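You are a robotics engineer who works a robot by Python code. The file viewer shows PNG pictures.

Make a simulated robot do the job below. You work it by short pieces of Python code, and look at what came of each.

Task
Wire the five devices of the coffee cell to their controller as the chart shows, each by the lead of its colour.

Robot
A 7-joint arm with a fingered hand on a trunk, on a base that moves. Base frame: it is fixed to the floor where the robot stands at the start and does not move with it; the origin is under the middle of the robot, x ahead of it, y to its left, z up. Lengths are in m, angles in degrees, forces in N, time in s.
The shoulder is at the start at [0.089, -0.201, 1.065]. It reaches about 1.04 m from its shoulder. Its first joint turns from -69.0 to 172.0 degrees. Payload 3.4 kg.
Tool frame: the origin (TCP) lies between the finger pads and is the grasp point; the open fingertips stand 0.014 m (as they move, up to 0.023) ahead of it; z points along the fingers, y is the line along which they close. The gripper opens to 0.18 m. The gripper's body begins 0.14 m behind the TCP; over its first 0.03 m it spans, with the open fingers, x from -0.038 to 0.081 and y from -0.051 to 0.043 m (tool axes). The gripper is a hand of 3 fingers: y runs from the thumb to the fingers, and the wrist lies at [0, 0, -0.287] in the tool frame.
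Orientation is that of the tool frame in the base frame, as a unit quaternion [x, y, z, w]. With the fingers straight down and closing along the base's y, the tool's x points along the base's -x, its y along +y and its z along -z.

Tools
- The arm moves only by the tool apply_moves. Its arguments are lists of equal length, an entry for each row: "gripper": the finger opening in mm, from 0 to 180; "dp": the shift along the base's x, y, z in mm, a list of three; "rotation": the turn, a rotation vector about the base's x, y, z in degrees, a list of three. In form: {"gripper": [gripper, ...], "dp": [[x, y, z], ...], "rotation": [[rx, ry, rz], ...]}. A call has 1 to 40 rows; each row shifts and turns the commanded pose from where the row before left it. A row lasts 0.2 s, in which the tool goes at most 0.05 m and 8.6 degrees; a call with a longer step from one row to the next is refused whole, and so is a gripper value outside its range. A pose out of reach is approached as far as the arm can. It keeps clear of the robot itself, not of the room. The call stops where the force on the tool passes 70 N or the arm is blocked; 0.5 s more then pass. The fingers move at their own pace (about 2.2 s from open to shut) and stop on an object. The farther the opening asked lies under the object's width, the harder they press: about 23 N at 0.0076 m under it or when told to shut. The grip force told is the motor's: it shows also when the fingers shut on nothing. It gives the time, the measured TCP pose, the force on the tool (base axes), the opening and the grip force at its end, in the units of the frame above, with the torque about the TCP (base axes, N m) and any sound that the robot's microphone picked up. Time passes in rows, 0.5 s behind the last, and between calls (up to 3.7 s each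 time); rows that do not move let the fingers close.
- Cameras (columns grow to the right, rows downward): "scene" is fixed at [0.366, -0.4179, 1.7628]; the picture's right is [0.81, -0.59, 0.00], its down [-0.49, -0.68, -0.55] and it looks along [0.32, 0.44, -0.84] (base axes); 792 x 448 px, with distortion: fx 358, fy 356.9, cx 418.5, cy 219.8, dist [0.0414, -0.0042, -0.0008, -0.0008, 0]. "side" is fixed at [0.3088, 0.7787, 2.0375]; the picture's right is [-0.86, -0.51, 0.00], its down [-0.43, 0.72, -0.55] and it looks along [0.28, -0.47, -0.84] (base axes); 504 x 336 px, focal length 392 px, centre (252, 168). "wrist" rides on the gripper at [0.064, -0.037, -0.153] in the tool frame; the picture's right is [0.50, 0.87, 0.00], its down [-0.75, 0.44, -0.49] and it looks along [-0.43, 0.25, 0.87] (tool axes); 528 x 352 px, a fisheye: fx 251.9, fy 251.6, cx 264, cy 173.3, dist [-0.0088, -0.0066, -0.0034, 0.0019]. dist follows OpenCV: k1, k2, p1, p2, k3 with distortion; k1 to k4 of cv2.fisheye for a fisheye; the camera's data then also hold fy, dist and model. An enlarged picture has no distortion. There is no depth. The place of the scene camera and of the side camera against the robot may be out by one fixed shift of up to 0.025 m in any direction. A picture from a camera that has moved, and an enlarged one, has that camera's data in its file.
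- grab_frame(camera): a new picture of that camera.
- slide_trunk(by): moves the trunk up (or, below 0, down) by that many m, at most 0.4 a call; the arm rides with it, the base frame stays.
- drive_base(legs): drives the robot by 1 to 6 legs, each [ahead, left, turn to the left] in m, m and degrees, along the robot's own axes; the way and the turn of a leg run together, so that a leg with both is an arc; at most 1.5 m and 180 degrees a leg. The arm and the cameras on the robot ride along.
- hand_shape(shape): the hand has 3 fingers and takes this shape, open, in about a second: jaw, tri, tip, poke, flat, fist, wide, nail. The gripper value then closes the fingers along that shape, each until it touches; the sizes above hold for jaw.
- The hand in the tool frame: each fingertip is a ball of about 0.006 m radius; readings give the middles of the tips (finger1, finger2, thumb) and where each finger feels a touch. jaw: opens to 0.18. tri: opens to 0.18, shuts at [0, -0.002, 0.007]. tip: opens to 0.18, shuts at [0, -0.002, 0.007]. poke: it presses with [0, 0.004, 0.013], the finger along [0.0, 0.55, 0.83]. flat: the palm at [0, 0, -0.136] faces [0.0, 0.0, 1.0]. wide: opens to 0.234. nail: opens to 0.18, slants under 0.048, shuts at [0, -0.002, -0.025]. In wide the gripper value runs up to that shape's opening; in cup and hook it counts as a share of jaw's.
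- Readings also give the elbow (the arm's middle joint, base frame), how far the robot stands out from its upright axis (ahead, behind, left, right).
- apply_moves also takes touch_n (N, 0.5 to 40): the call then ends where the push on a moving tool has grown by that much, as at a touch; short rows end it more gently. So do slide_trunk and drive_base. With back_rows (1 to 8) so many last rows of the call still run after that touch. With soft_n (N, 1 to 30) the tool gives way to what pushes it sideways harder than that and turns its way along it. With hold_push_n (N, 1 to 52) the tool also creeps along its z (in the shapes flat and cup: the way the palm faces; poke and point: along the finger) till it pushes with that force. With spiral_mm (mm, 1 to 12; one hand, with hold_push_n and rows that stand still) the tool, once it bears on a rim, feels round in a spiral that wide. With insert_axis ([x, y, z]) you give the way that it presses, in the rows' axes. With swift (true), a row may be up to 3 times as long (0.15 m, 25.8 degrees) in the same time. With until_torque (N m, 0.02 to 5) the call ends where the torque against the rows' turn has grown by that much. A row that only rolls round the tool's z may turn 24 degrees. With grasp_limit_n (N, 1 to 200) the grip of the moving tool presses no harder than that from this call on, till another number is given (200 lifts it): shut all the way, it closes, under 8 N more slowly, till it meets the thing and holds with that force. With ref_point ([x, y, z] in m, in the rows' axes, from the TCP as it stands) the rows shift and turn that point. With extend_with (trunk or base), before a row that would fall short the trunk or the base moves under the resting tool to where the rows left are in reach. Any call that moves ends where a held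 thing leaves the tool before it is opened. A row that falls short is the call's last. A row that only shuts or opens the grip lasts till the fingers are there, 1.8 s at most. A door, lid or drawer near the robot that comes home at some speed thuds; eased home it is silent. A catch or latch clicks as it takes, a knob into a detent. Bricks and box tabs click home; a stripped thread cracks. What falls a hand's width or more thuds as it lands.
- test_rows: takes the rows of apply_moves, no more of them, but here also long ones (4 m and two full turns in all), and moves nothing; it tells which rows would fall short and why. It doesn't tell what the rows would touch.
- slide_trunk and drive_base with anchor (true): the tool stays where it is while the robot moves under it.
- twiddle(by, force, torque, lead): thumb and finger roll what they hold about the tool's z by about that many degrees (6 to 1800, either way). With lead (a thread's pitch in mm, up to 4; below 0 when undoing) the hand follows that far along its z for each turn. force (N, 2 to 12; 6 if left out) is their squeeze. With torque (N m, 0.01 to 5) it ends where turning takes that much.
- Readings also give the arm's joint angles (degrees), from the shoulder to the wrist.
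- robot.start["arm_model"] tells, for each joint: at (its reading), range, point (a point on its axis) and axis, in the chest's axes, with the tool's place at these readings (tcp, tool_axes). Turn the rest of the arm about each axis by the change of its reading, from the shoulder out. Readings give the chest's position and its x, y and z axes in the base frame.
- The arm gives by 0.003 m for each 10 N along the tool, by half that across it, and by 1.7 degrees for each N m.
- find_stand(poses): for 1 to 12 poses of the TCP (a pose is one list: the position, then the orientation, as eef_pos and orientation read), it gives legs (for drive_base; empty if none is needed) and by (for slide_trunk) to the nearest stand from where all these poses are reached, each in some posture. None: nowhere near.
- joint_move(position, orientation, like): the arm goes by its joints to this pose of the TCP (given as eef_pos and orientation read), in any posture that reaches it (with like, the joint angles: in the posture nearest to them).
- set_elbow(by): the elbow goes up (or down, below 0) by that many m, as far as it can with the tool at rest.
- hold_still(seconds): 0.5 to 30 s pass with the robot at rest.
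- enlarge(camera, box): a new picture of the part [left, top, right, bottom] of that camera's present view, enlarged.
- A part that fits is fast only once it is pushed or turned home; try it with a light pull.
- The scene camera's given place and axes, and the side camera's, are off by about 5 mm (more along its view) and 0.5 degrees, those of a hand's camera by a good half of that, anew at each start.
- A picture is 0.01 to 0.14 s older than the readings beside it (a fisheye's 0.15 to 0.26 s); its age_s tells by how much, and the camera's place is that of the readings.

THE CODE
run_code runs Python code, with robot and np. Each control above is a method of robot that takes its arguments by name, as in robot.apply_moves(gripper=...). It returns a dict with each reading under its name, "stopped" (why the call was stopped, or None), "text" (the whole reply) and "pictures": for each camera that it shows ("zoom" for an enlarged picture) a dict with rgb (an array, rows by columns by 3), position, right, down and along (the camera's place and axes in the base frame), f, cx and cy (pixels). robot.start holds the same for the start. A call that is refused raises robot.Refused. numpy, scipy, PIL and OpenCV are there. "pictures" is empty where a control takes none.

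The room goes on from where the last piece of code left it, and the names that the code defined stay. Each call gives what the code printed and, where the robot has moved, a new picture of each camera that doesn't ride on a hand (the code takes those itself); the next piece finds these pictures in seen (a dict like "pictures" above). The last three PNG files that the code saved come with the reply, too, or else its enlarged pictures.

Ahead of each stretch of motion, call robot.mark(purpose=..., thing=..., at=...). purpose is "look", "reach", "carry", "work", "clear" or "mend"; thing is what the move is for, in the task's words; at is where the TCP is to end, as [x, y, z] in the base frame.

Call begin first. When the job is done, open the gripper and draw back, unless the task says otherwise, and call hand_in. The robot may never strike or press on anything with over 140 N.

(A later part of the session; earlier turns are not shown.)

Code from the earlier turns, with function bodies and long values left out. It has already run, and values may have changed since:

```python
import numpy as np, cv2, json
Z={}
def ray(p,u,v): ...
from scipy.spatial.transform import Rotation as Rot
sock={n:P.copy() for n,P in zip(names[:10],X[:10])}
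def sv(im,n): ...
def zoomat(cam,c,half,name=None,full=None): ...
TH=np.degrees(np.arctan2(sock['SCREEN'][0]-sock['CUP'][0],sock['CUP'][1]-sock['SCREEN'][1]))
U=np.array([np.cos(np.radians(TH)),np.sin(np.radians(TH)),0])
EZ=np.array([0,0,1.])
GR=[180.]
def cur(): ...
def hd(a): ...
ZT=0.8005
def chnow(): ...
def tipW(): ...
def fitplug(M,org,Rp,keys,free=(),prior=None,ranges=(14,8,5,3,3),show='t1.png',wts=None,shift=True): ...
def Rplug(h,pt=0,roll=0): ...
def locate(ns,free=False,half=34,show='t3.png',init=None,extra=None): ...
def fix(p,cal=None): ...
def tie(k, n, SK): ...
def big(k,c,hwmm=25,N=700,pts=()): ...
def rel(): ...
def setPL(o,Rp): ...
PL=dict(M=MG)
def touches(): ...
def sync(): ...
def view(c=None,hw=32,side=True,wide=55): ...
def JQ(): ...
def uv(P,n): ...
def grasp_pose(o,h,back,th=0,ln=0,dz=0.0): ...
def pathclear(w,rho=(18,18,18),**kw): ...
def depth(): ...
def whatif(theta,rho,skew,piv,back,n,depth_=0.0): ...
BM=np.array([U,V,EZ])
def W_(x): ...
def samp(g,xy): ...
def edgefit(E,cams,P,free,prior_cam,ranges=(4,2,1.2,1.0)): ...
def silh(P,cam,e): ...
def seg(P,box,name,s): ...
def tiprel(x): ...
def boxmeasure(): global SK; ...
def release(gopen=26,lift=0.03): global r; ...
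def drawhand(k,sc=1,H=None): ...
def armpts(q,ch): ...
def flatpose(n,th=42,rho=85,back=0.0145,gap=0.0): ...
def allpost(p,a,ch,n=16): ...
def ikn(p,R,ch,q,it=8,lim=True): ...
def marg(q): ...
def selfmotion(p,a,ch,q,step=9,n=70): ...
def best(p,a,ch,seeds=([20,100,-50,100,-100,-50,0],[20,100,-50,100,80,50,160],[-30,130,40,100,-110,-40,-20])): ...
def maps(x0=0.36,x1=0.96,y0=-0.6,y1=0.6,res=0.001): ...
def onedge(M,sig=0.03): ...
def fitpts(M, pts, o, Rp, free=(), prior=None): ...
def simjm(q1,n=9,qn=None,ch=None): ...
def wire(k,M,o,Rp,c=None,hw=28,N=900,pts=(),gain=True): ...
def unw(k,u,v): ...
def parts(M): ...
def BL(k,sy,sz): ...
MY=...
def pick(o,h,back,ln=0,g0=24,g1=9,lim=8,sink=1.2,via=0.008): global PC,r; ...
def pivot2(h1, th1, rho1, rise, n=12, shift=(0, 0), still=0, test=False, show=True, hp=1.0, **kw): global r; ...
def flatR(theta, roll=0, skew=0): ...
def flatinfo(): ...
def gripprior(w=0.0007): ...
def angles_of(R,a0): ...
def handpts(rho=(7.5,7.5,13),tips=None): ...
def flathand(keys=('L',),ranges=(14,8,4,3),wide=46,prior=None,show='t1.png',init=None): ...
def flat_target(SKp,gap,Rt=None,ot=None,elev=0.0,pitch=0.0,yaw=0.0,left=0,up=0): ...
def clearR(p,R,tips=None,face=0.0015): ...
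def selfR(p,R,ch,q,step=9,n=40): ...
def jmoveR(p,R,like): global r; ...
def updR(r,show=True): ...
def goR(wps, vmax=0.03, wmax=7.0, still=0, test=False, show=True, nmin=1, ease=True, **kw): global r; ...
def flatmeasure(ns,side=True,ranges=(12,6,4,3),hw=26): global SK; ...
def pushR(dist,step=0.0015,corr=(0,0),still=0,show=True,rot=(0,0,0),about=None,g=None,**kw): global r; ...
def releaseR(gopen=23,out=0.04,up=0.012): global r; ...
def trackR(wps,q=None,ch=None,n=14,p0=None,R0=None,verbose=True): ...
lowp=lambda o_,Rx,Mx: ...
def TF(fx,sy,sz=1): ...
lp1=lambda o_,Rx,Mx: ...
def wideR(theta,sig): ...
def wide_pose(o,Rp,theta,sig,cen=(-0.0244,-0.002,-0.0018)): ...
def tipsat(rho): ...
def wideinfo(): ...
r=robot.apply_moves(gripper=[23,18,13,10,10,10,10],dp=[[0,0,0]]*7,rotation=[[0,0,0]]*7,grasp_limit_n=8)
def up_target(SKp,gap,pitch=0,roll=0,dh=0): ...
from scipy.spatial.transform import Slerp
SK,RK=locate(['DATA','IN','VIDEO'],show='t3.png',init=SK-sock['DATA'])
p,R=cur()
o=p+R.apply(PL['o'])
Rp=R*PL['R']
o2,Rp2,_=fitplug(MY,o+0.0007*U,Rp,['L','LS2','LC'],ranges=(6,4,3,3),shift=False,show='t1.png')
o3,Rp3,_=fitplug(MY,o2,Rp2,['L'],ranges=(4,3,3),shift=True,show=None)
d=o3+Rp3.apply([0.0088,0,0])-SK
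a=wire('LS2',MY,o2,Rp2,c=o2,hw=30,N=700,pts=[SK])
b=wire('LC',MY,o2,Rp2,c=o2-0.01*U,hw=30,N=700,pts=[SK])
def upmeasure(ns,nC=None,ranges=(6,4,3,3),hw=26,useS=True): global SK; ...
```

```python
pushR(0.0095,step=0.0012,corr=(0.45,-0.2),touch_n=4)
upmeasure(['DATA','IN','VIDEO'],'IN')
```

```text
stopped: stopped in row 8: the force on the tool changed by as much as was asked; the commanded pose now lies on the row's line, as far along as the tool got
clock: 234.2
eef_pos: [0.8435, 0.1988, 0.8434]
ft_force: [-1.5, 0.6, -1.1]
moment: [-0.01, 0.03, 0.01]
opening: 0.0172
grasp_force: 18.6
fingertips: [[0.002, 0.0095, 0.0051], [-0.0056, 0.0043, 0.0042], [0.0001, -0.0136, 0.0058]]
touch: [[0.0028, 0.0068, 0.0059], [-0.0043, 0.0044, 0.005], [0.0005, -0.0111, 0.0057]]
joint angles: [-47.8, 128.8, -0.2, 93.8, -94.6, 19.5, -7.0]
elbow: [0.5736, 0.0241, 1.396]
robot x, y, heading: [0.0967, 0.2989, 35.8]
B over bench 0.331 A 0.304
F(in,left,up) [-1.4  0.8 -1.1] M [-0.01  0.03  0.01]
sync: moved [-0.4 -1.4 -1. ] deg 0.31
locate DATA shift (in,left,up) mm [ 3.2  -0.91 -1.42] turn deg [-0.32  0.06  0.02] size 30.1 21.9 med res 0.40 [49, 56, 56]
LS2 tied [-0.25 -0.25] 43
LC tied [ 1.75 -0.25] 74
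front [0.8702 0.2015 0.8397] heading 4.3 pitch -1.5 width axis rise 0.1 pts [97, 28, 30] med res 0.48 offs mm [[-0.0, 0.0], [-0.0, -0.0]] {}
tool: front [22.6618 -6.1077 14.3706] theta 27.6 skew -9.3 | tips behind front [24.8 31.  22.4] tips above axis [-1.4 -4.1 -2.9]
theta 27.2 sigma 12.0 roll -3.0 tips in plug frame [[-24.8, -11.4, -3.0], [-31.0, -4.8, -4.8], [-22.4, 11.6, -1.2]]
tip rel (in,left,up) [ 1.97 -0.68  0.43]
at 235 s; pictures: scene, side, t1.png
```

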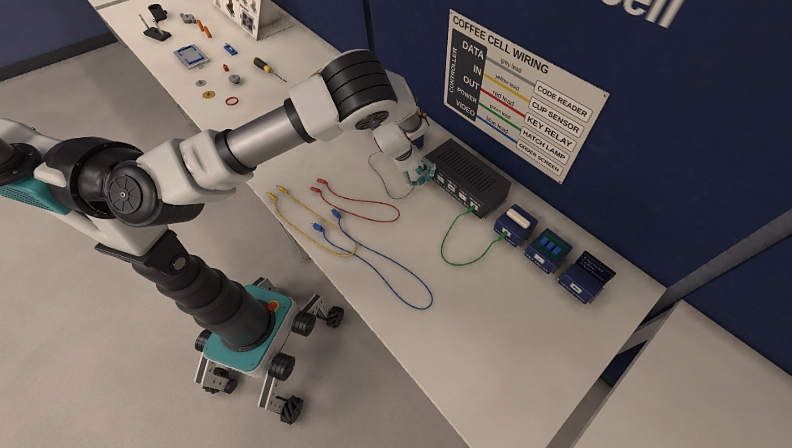

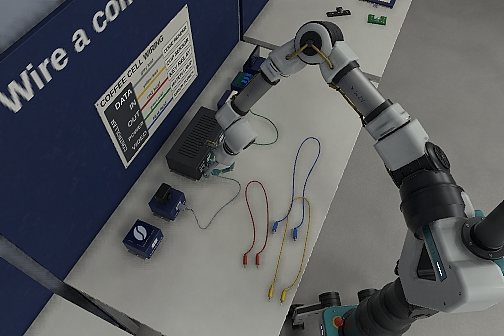

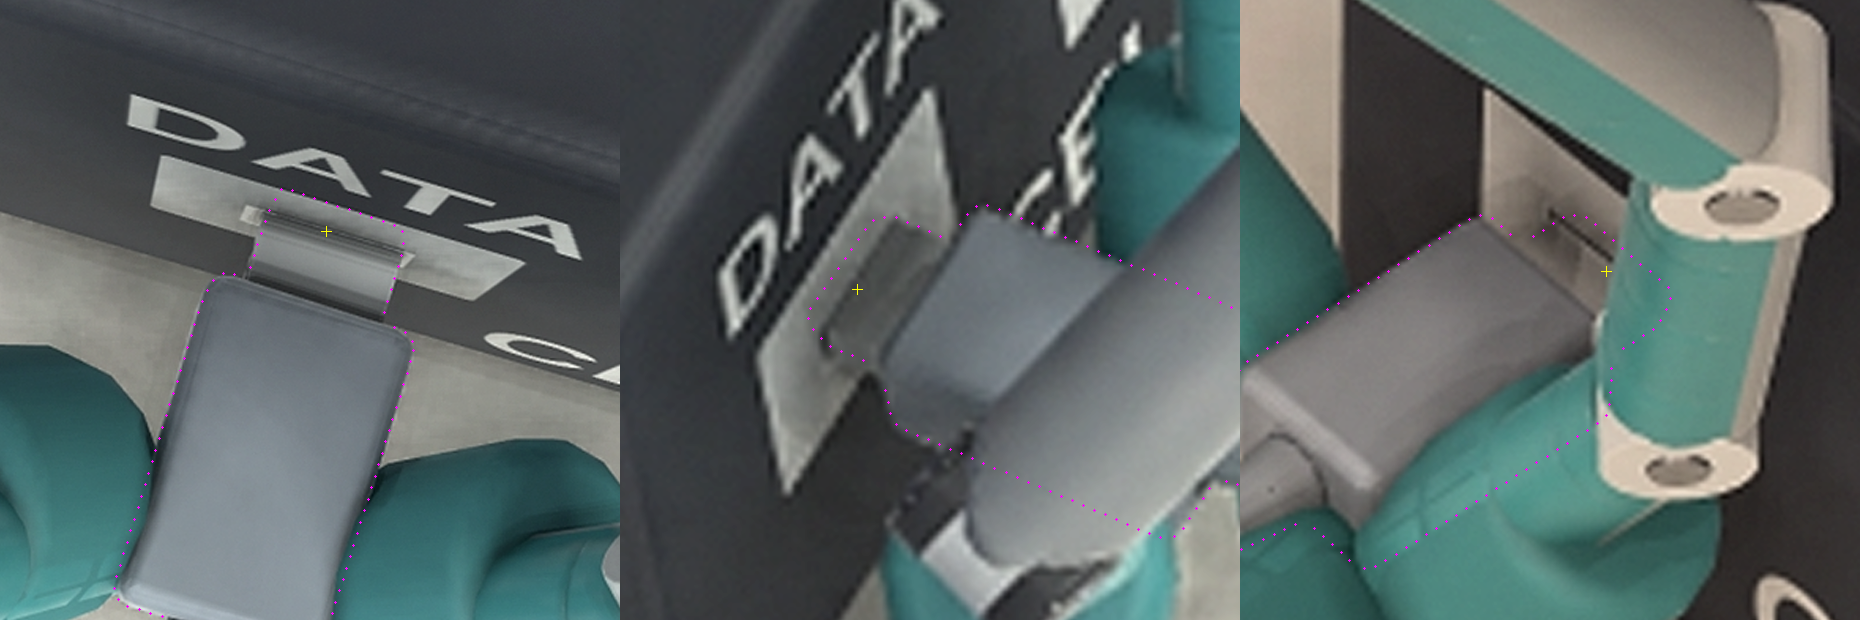

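```python
pushR(0.014,step=0.0014,corr=(0,-0.5),rot=(0,0,1.5),about=tipW()-0.012*U,touch_n=15)
upmeasure(['DATA','IN','VIDEO'],'IN')
```

```text
stopped: None
clock: 236.8
eef_pos: [0.8506, 0.1987, 0.843]
ft_force: [-12.4, 2.3, -0.9]
moment: [-0.03, 0.05, 0.13]
opening: 0.017
grasp_force: 18.9
fingertips: [[-0.0003, 0.0096, 0.0041], [-0.0074, 0.0038, 0.0052], [-0.0001, -0.0147, 0.0059]]
touch: [[0.0, 0.0072, 0.0047], [-0.0051, 0.0036, 0.0049], [0.001, -0.0119, 0.0056]]
joint angles: [-48.9, 127.0, 1.1, 91.4, -89.7, 19.5, -15.4]
elbow: [0.5747, 0.0178, 1.389]
robot x, y, heading: [0.0967, 0.2989, 35.8]
heard: snap
B over bench 0.328 A 0.304
F(in,left,up) [-12.1   3.7  -0.9] M [-0.02  0.05  0.13]
sync: moved [-0.4 -0.6 -1.5] deg 0.24
locate DATA shift (in,left,up) mm [ 2.8  -1.02 -1.28] turn deg [-0.35  0.01 -0.17] size 30.11 21.9 med res 0.37 [46, 56, 49]
LS2 tied [-0.25 -0.25] 31
LC tied [ 1.75 -0.25] 74
front [0.8778 0.2025 0.839 ] heading 3.4 pitch -1.5 width axis rise 1.0 pts [57, 29, 27] med res 0.39 offs mm [[-0.0, 0.0], [-0.0, 0.0]] {}
tool: front [23.4055 -5.8135 14.4194] theta 27.1 skew -6.9 | tips behind front [27.5 32.5 23.6] tips above axis [-1.6 -5.8 -3.1]
theta 26.9 sigma 9.3 roll -3.1 tips in plug frame [[-27.5, -11.9, -3.1], [-32.5, -5.0, -6.5], [-23.6, 12.1, -1.7]]
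tip rel (in,left,up) [10.07 -0.52 -0.42]
at 237 s; pictures: scene, side, t1.png
```

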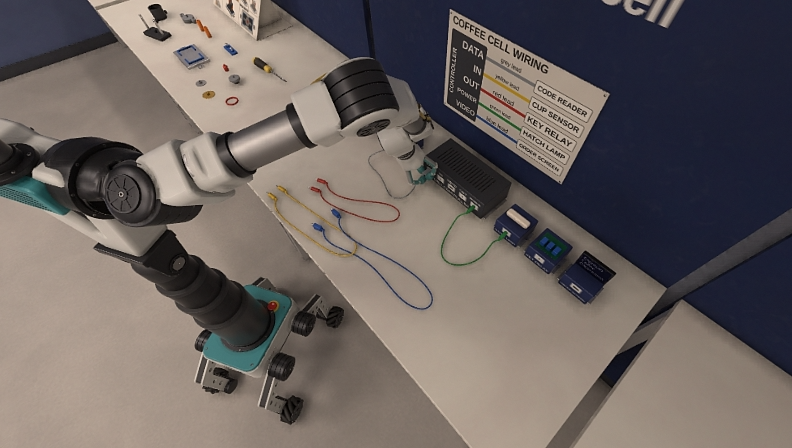

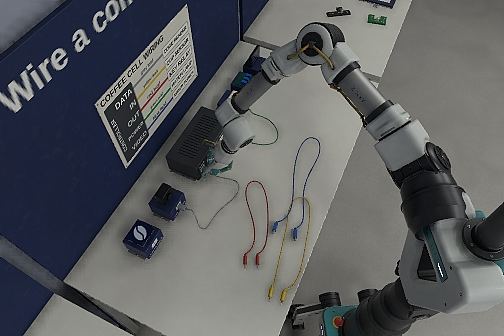

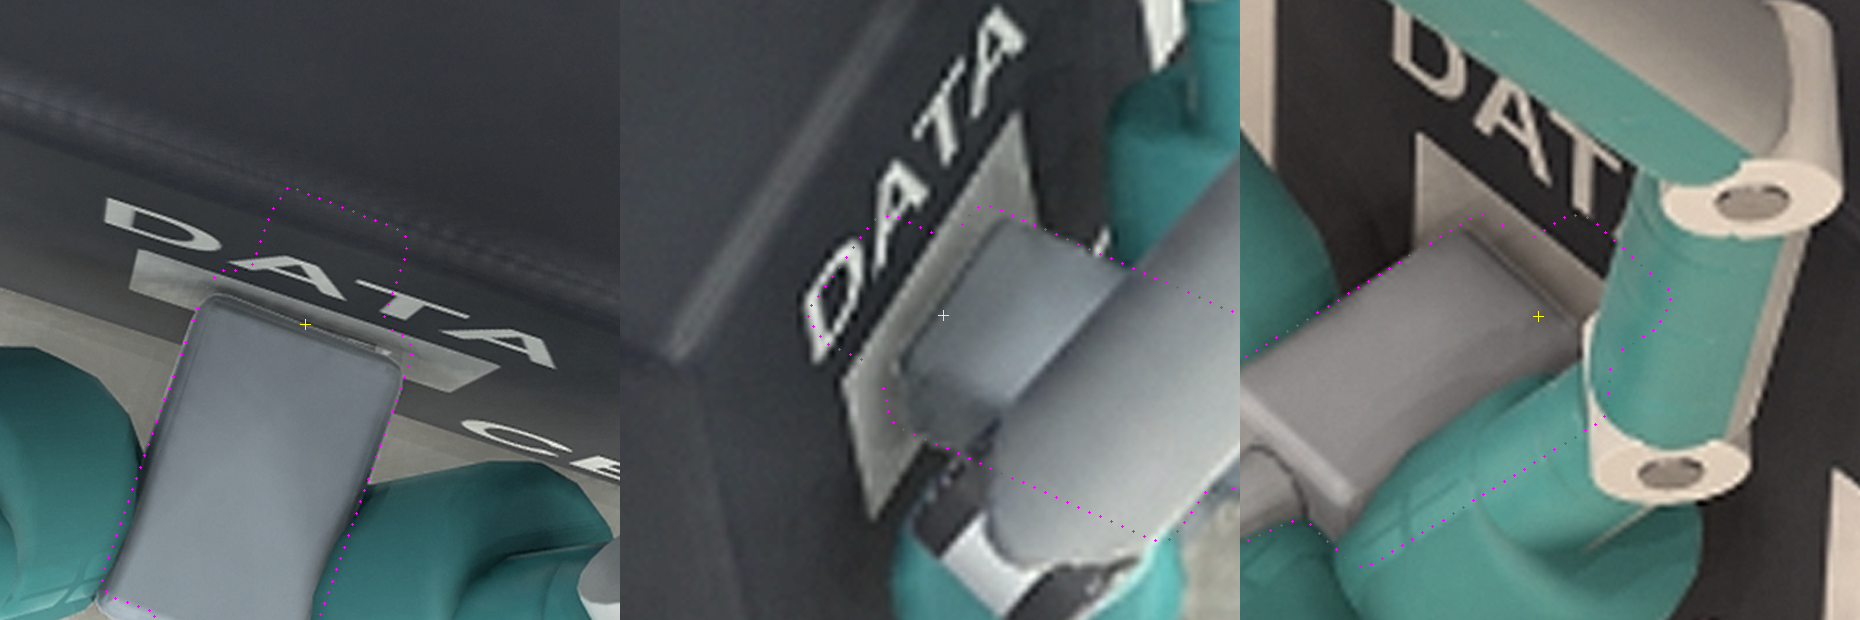

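```python
pushR(-0.0098,step=0.002,still=2,grasp_limit_n=14)
sync(); view(SK-0.012*U)
```

```text
stopped: None
clock: 238.3
eef_pos: [0.8481, 0.1992, 0.8418]
ft_force: [1.6, 0.5, -0.5]
mean force: [0.29, 0.53, -0.24]
moment: [0.02, 0.0, 0.02]
opening: 0.0156
grasp_force: 9.1
fingertips: [[0.0033, 0.01, 0.0052], [-0.0073, 0.0049, 0.0045], [0.0003, -0.0151, 0.006]]
touch: [[0.0022, 0.0073, 0.006], [-0.004, 0.0034, 0.0051], [0.0016, -0.0121, 0.0076]]
joint angles: [-48.0, 127.4, 0.3, 92.5, -91.5, 19.2, -13.2]
elbow: [0.576, 0.0191, 1.393]
robot x, y, heading: [0.0969, 0.2989, 35.8]
B over bench 0.330 A 0.305
F(in,left,up) [ 0.3  0.5 -0.2] M [ 0.02 -0.    0.02]
sync: moved [ 0.6 -1.3  0.5] deg 0.19
at 238 s; pictures: scene, side, t1.png
```

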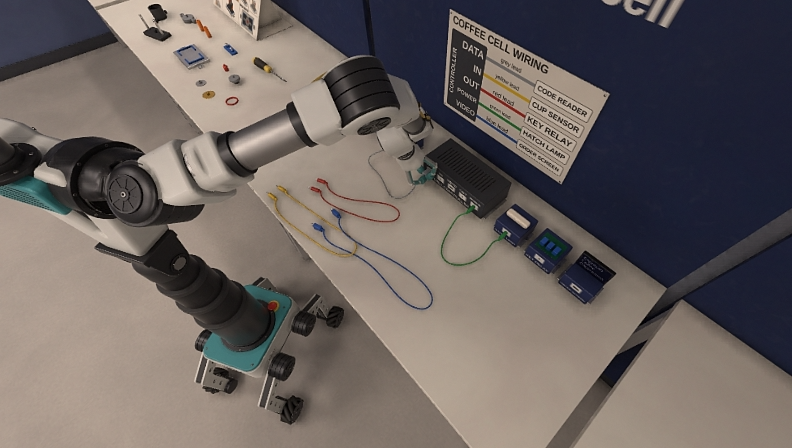

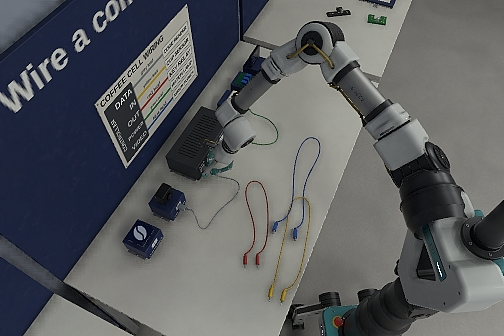

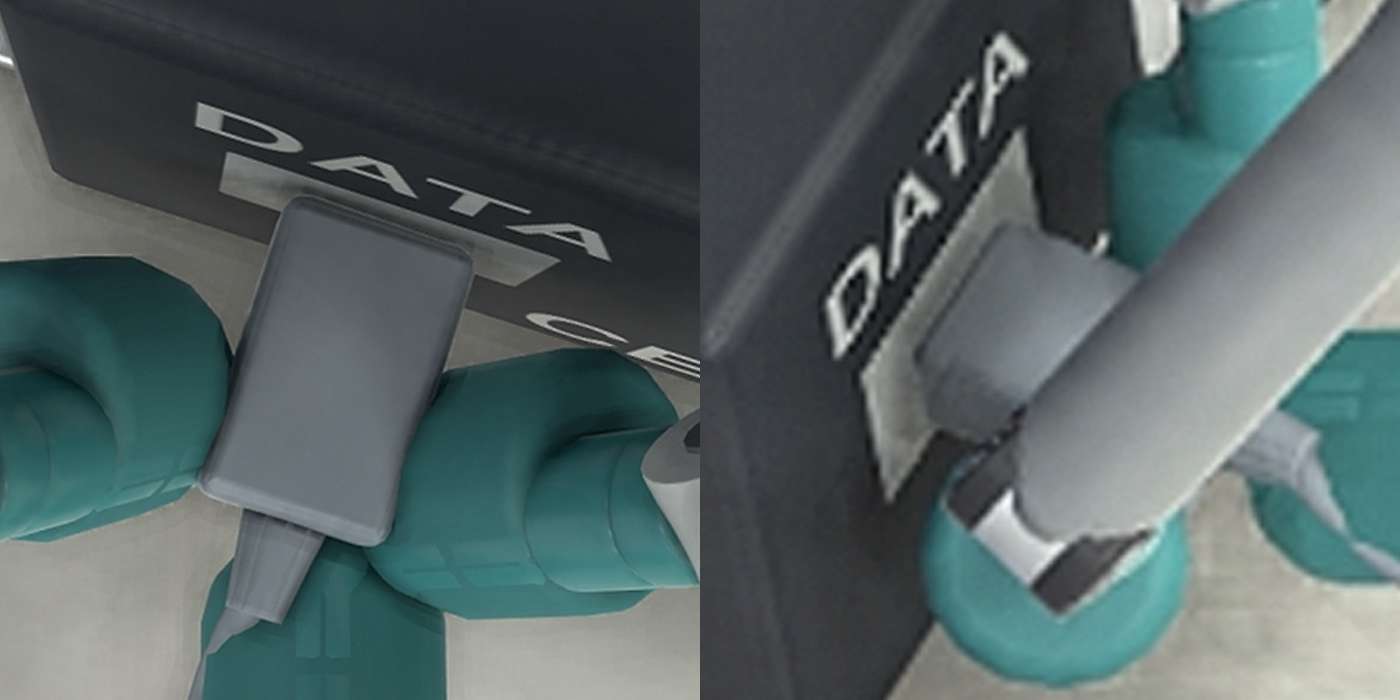

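```python
pushR(-0.0032,step=0.0016,still=2)
sync(); view(SK-0.012*U)
```

```text
stopped: None
clock: 239.5
eef_pos: [0.8455, 0.1985, 0.8418]
ft_force: [4.1, -1.2, 0.2]
mean force: [4.31, -0.22, 0.05]
moment: [-0.01, -0.01, 0.02]
opening: 0.0135
grasp_force: 11.7
fingertips: [[0.0039, 0.0101, 0.0062], [-0.0049, 0.0036, 0.0048], [0.0003, -0.0151, 0.006]]
touch: [[0.0035, 0.0062, 0.0063], [-0.0022, 0.0034, 0.0064], [0.0006, -0.0119, 0.0071]]
joint angles: [-47.7, 127.8, 0.0, 93.1, -92.6, 19.2, -11.5]
elbow: [0.5741, 0.0227, 1.3995]
robot x, y, heading: [0.0968, 0.2989, 35.8]
B over bench 0.331 A 0.306
F(in,left,up) [ 4.3 -0.7  0. ] M [-0.01 -0.01  0.02]
sync: moved [ 1.3 -0.8  0.9] deg 0.15
at 240 s; pictures: scene, side, t1.png
```

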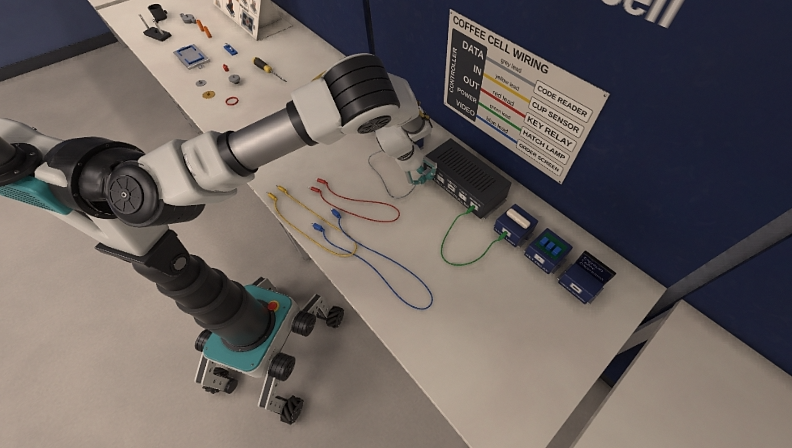

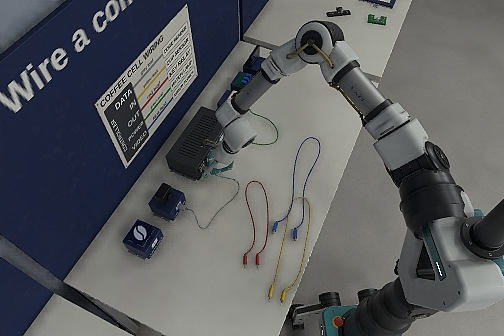

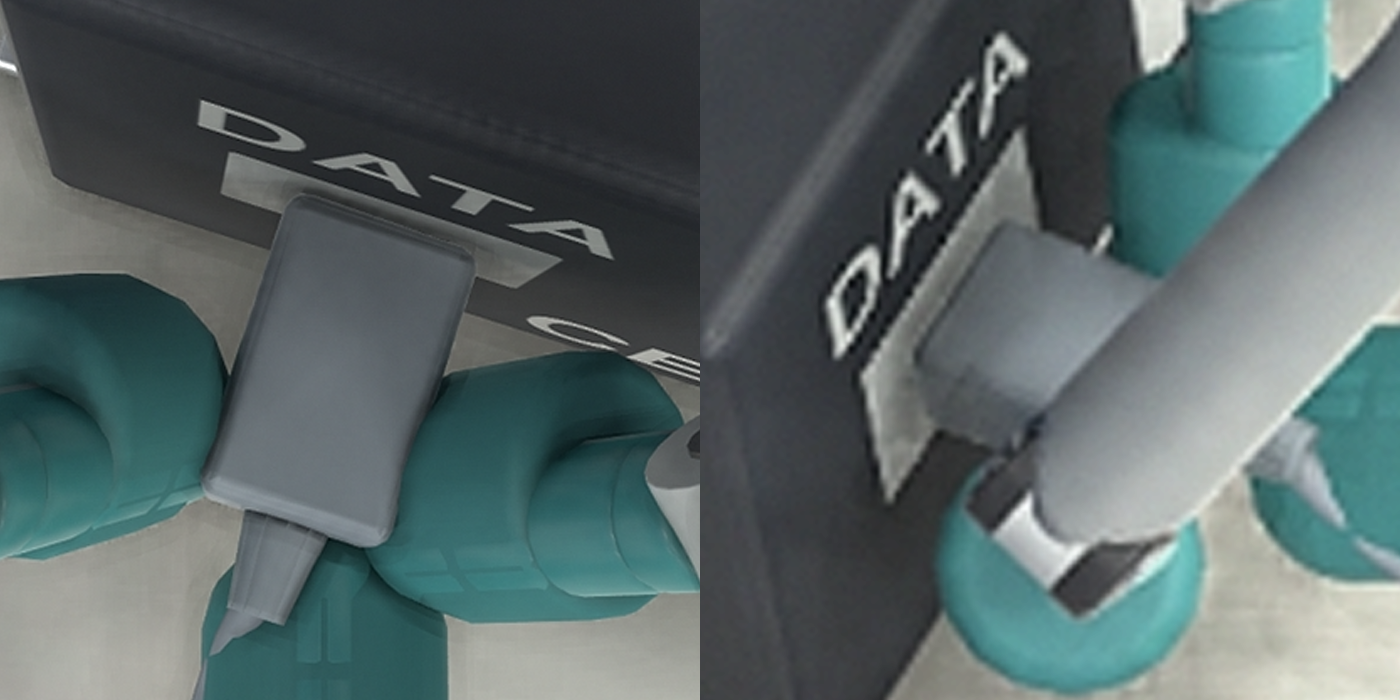

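```python
def releaseW(gs=(15,19,22,25,27,28,28),out=0.04,up=0.012):
    global r
    p,R=cur(); zt=R.apply([0,0,1])
    dp=[[0,0,0],-U*1.5,-U*2.5,-U*2.5-zt*1.5+EZ*0.5,-U*1-zt*6+EZ*1.2,-zt*12+EZ*2,-zt*(out*1000-20)+EZ*(up*1000-4)]
    r=robot.apply_moves(gripper=list(map(float,gs)),dp=[list(map(float,x)) for x in dp],rotation=[[0,0,0]]*7,grasp_limit_n=1.5); updR(r); GR[0]=gs[-1]
p,R=cur(); robot.mark(purpose='clear',thing='grey plug in DATA socket',at=[float(x) for x in p-R.apply([0,0,0.04])-0.008*U+[0,0,0.012]])
releaseW()
sync(); view(SK-0.012*U)
```

```text
stopped: None
clock: 242.7
eef_pos: [0.8213, 0.1916, 0.89]
ft_force: [0.9, 0.2, -0.1]
moment: [-0.01, -0.02, 0.01]
opening: 0.0283
grasp_force: 0.0
fingertips: [[0.0182, 0.0097, 0.0072], [-0.0181, 0.0096, 0.0069], [-0.0003, -0.0212, 0.007]]
joint angles: [-35.5, 127.1, -6.1, 100.7, -92.9, 22.9, -11.8]
elbow: [0.5485, -0.0019, 1.4302]
robot x, y, heading: [0.0967, 0.2989, 35.8]
B over bench 0.376 A 0.351
sync: moved [-0.3  1.  -0.2] deg 0.13
at 243 s; pictures: scene, side, t1.png
```

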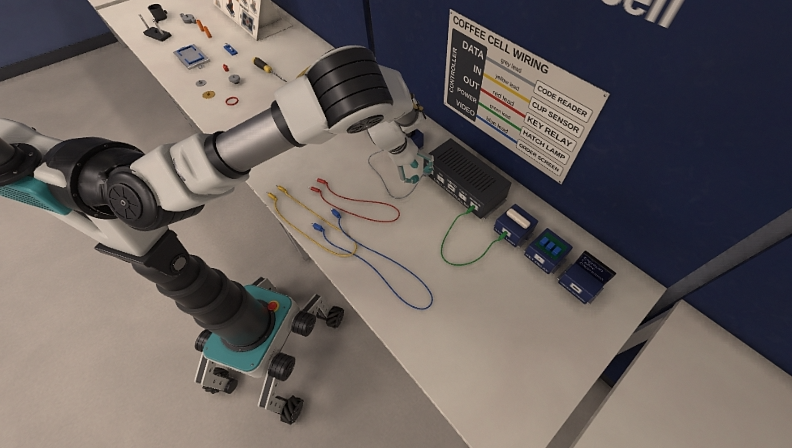

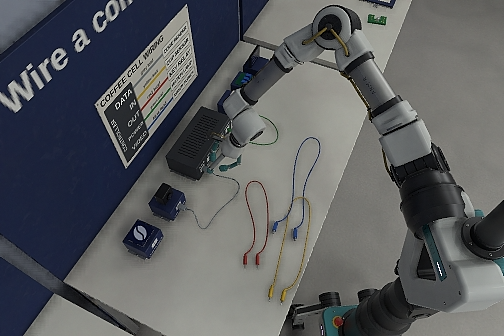

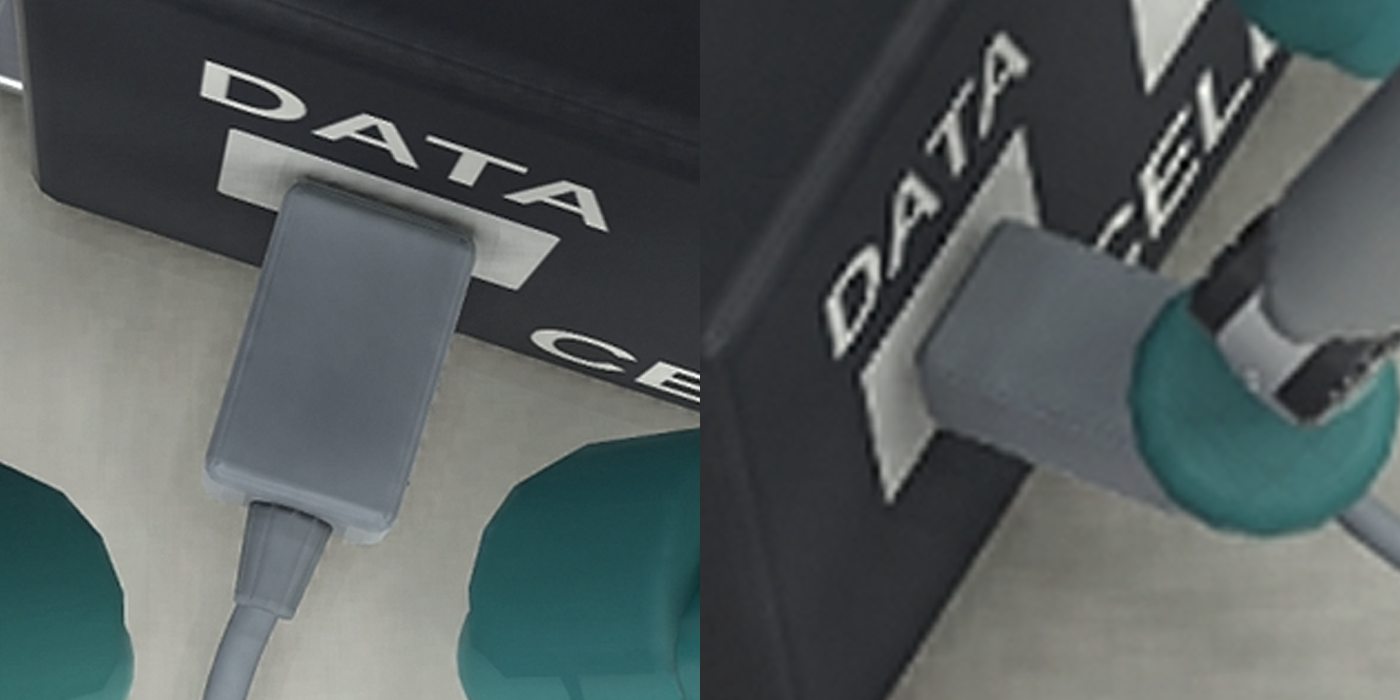

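```python
B1=np.array([0.54,0.27,0.81]); B2=np.array([0.47,0.255,0.81])
Z['b1c']=zoomat('scene',B1,14); Z['b1s']=zoomat('side',B1,12); Z['b2c']=zoomat('scene',B2,14); Z['b2s']=zoomat('side',B2,12)
sv(np.vstack([np.hstack([wire(k,None,c,Rplug(100),c=c,hw=42,N=600) for k,c in (('b1c',B1),('b1s',B1))]),np.hstack([wire(k,None,c,Rplug(100),c=c,hw=42,N=600) for k,c in (('b2c',B2),('b2s',B2))])]),'t1.png')
```

```text
at 243 s; pictures: t1.png
```

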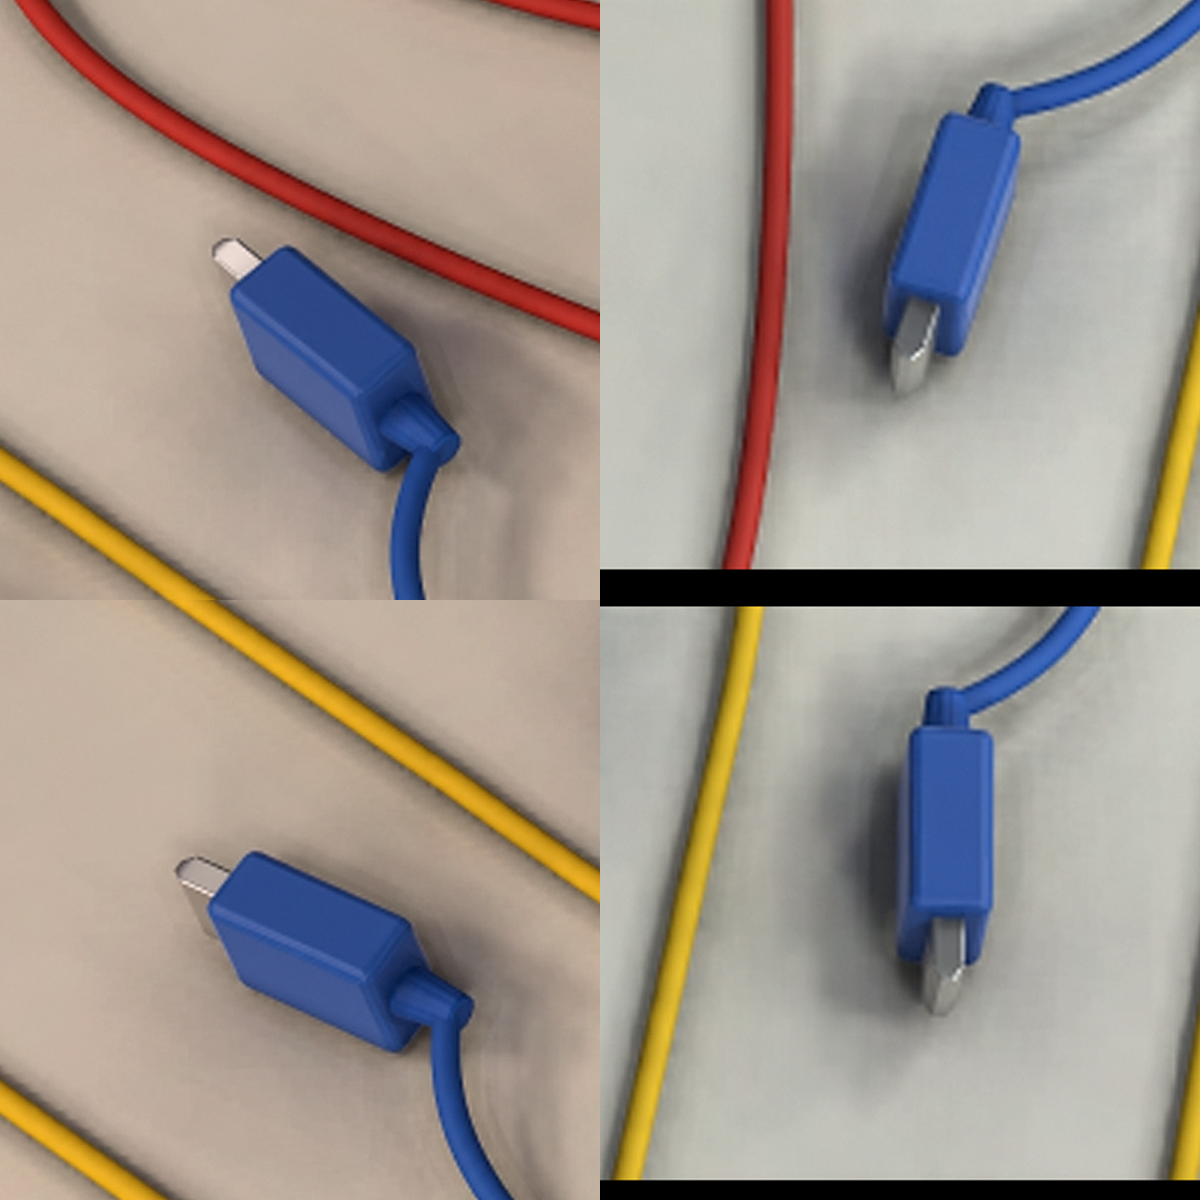

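```python
MB=dict(MY); MB.update(W=20.0,w=14.0,t=4.4)
# first guesses from the top corners in the side picture
def guess(k,uf,vf,ur,vr,z=ZT+0.020):
    out=[]
    for u,v in ((uf,vf),(ur,vr)):
        _,a,b=unw(k,u,v); p0,d=ray(fix(Z[k]),a,b); out.append(p0+d*(z-p0[2])/d[2])
    d=out[0]-out[1]; return np.r_[out[0][:2],ZT+0.010],np.degrees(np.arctan2(d[1],d[0]))
o,h=guess('b1s',928-600,295,982-600,120); print(o,h)
oB1,RB1,MB1=fitplug(MB,o,Rplug(h,0,90),['b1s','b1c'],free=('W','T','L','w'),prior=onedge(MB),ranges=(14,8,5,3),show='t1.png')
o,h=guess('b2s',950-600,910-600,952-600,732-600); print(o,h)
oB2,RB2,MB2=fitplug(MB,o,Rplug(h,0,90),['b2s','b2c'],free=('W','T','L','w'),prior=onedge(MB),ranges=(14,8,5,3),show='t2.png')
```

```text
[0.5351 0.2717 0.8105] 103.60360932991664
front [0.5357 0.2714 0.8108] heading 102.0 pitch -0.5 width axis rise 89.3 pts [84, 113] med res 0.34 offs mm [[0.3, -0.1]] {'W': np.float64(20.52), 'T': np.float64(11.62), 'L': np.float64(27.92), 'w': np.float64(12.17)}
[0.462  0.2573 0.8105] 117.01751243832558
front [0.4621 0.2571 0.8109] heading 117.2 pitch -0.1 width axis rise 89.8 pts [85, 130] med res 0.25 offs mm [[0.3, -0.0]] {'W': np.float64(20.88), 'T': np.float64(11.65), 'L': np.float64(27.62), 'w': np.float64(13.6)}
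at 243 s; pictures: t1.png, t2.png
```

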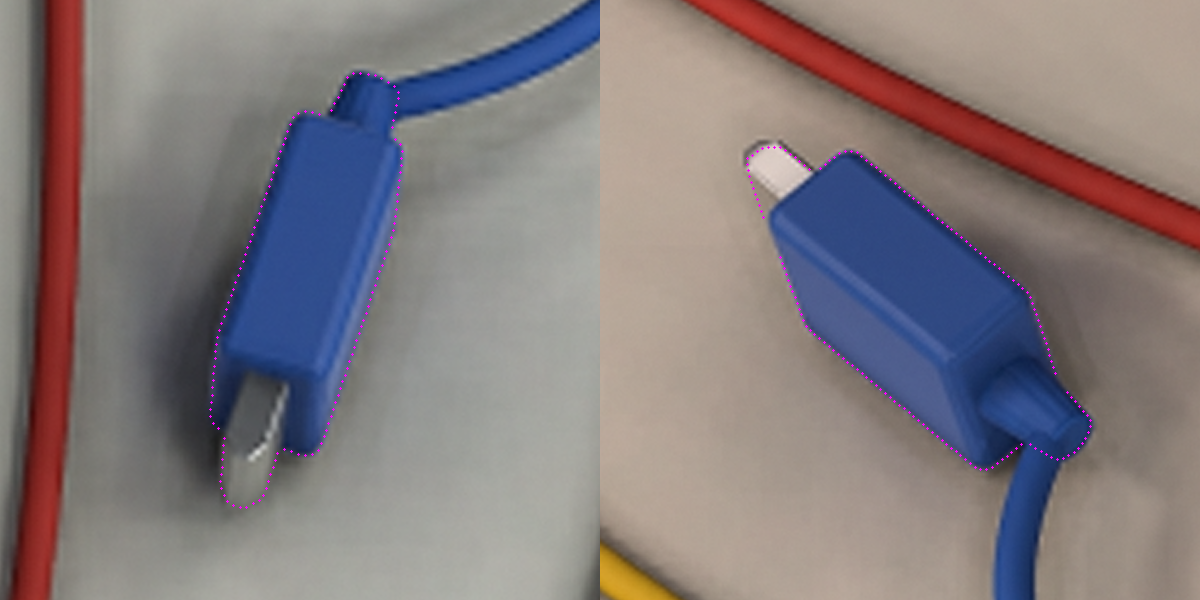

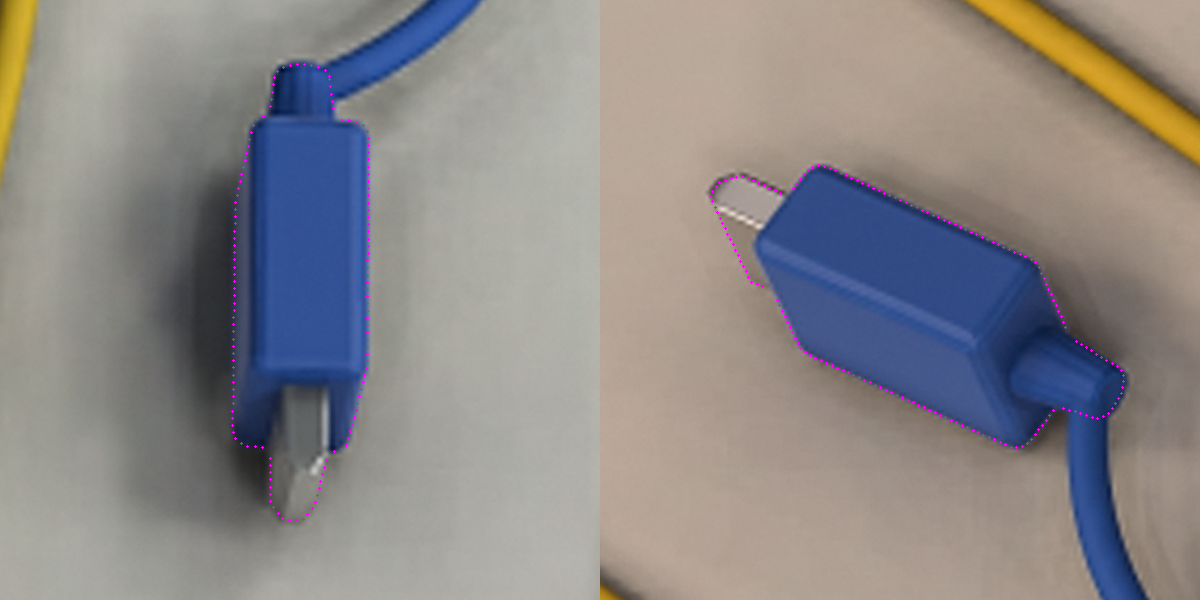

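```python
MB.update(W=20.7,T=11.9,L=28.0,w=13.8,t=4.4)
def tipsat(g):  # tips in the tool frame for an opening in mm, from the readings at 28 and 180
    a=(g-28.3)/(180-28.3); f=np.array([18.2,9.7,7.1])*(1-a)+np.array([83,48,7])*a; return np.array([f,f*[-1,1,1],np.array([0,-21.2,7])*(1-a)+np.array([0,-96,7])*a])/1000
def push_pose(o,h,s,z,g=40,back=13,sig=16):
    R=Rplug(h)*wideR(0,sig).inv(); P=np.array(o,float)-back/1000*hd(h)+s/1000*hd(h+90); P[2]=ZT+z/1000; return P-R.apply(tipsat(g)[0]),R
tP,RP=push_pose(oB1,102,-18,45); p,R=cur(); sl=Slerp([0,1],Rot.concatenate([R,RP]))
wps=[(p+[-0.05,0.0,0.015],sl(0.15),32),(tP+[0.03,-0.005,0.02],sl(0.92),40),(tP,RP,40)]
goR(wps,test=True); q=trackR(wps); print(tP)
tS,RS=wide_pose(sock['SCREEN'],Rplug(TH),24,14); tV,RV=wide_pose(sock['VIDEO'],Rplug(TH),24,14)
print('SCREEN from here'); trackR([(tP+[0,0,0.03],RP),(tS-U*0.1+[0,0,0.03],RS),(tS,RS)],q=q,p0=tP,R0=RP)
print('VIDEO from here'); trackR([(tP+[0,0,0.03],RP),(tV-U*0.1+[0,0,0.03],RV),(tV,RV)],q=q,p0=tP,R0=RP)
print(chnow())
```

```text
17 every row is in reach
[-27. 124. -12. 107. -88.  25. -32.] margin 21 B 0.373 elbow 1.43 err 0.0000 [ 0.53 -0.04  1.44]
[-35. 127.  -1. 123. -84.  37. -90.] margin 20 B 0.360 elbow 1.43 err 0.0000 [ 0.55 -0.    1.43]
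[-42. 131.   3. 125. -88.  36. -89.] margin 16 B 0.339 elbow 1.43 err 0.0000 [0.57 0.03 1.43]
[0.5417 0.2402 0.8526]
SCREEN from here
[-35. 130.   1. 126. -84.  39. -93.] margin 16 B 0.341 elbow 1.43 err 0.0000 [0.55 0.01 1.44]
[  57.   99. -123.   40.   -0.   47. -144.] margin 18 B 0.312 elbow 1.27 err 0.0000 [ 0.43 -0.18  1.27]
[  62.   73. -211.   20.   87.   64. -150.] margin -65 B 0.295 elbow 1.19 err 0.0402 [ 0.51 -0.11  1.19]
VIDEO from here
[-35. 130.   1. 126. -84.  39. -93.] margin 16 B 0.341 elbow 1.43 err 0.0000 [0.55 0.01 1.44]
[ -12.  116.  -29.  109. -104.   28.  -14.] margin 18 B 0.361 elbow 1.41 err 0.0000 [ 0.49 -0.1   1.41]
[-38. 107.   1.  88. -92.  33. -34.] margin 28 B 0.325 elbow 1.33 err 0.0000 [ 0.53 -0.09  1.33]
(array([[ 0.8131, -0.5816,  0.0256],
       [ 0.5815,  0.8135,  0.0112],
       [-0.0274,  0.0058,  0.9996]]), array([0.1094, 0.301 , 1.266 ]))
at 243 s; pictures: scene, side
```

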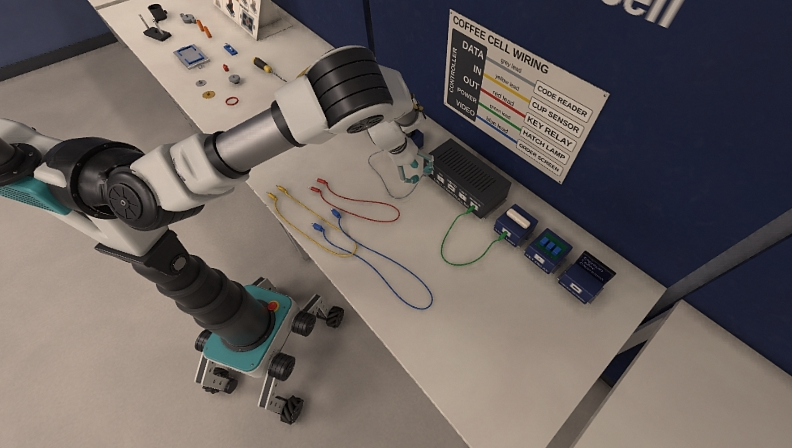

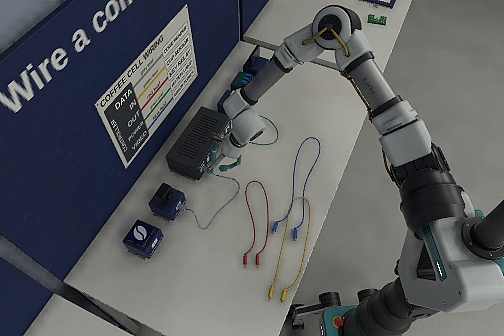

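```python
robot.mark(purpose='reach',thing='blue lead plug',at=[float(x) for x in tP-[0,0,0.025]])
goR(wps,vmax=0.035,wmax=7.5,still=2,grasp_limit_n=8)
sync(); Z['L']=zoomat('wrist',oB1-0.012*hd(102),55)
oB1w,RB1w,MB1=fitplug(MB,oB1,Rplug(102,0,90),['L'],prior=onedge(MB,0.01),ranges=(20,10,5,3),show='t2.png')
sv(wire('L',MB,oB1w,RB1w,hw=45),'t1.png')
```

```text
stopped: None
clock: 246.9
eef_pos: [0.5407, 0.2395, 0.8543]
ft_force: [0.4, -0.1, -0.1]
mean force: [-0.19, -0.09, 0.11]
moment: [-0.03, -0.02, -0.01]
opening: 0.0377
grasp_force: 0.0
fingertips: [[0.0228, 0.0131, 0.008], [-0.0219, 0.0135, 0.0086], [-0.0001, -0.026, 0.0067]]
joint angles: [-41.8, 131.5, 3.0, 125.6, -89.5, 35.5, -86.7]
elbow: [0.5633, 0.0344, 1.431]
robot x, y, heading: [0.0968, 0.2989, 35.8]
B over bench 0.344 A 0.343
sync: moved [ 0.8  0.1 -0.7] deg 0.23
front [0.5382 0.2715 0.8114] heading 102.6 pitch -0.1 width axis rise 81.1 pts [88] med res 0.21 offs mm [] {}
at 247 s; pictures: scene, side, t2.png, t1.png
```

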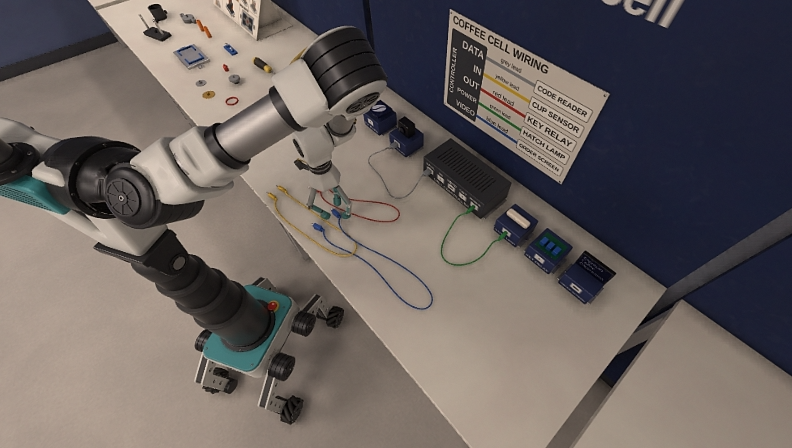

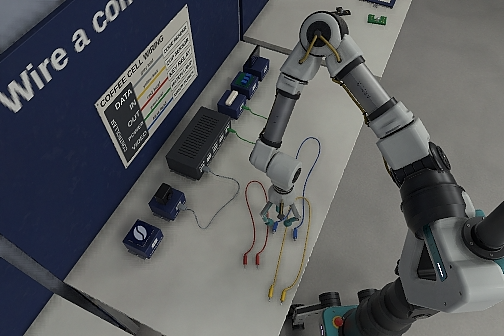

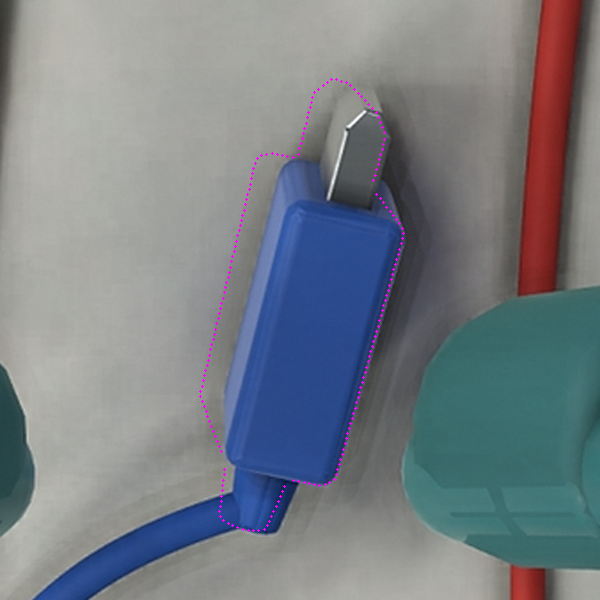

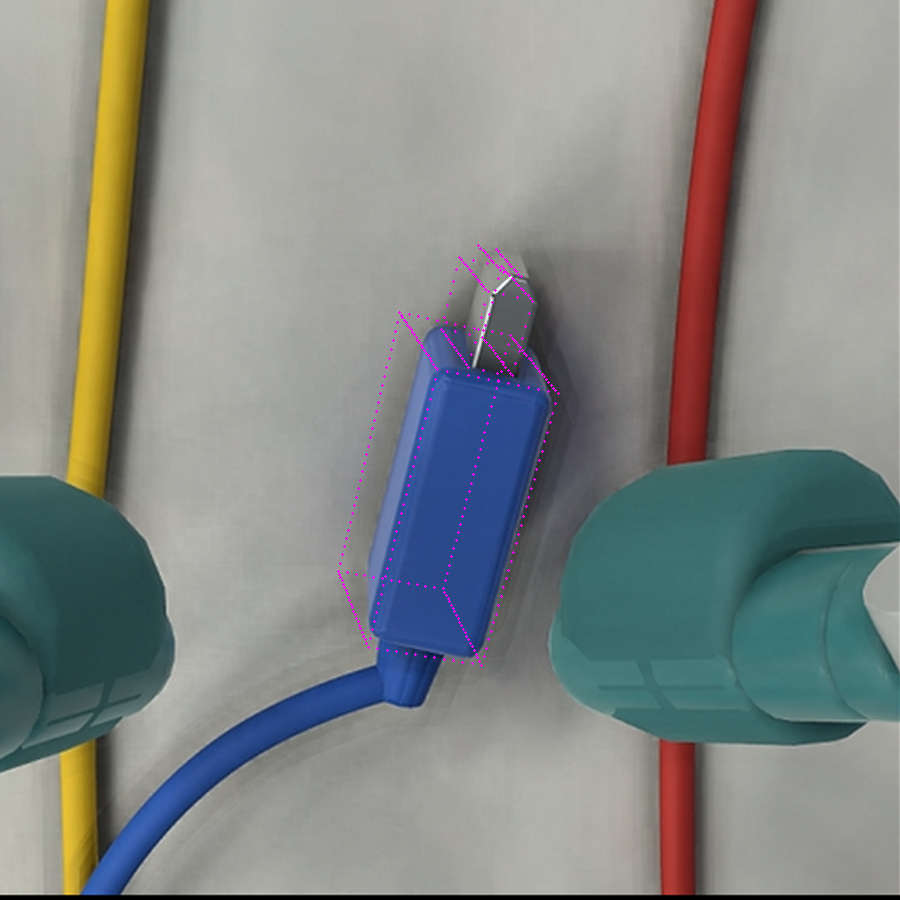

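```python
def EF(fx,sz): return lambda M:np.array([-M['rr'] if fx==0 else -M['L']+M['rr'],M['W']/2,sz*(M['T']/2-M['rr'])])
# rolled +90: plug +y is up, +z points to the right
pts=[unw('L',445,383)+(EF(0,-1),),unw('L',536,401)+(EF(0,1),),unw('L',386,627)+(EF(1,-1),),unw('L',469,646)+(EF(1,1),)]
o1,Rp1,_=fitpts(MB,pts,oB1,Rplug(102,0,90),prior=onedge(MB,0.002))
oB1w,RB1w,MB1=fitplug(MB,o1,Rp1,['L'],prior=onedge(MB,0.002),ranges=(3,3),free=('W','T','L','w','t','lp'),show='t2.png')
sv(wire('L',MB1,oB1w,RB1w,hw=30),'t1.png')
```

```text
res 0.4 {}
front [0.5397 0.2716 0.8104] heading 102.4 pitch -0.0 width axis rise 90.0 pts [111] med res 0.32 offs mm [] {'W': np.float64(19.67), 'T': np.float64(11.86), 'L': np.float64(28.17), 'w': np.float64(13.81), 't': np.float64(4.34), 'lp': np.float64(8.9)}
at 247 s; pictures: t2.png, t1.png
```

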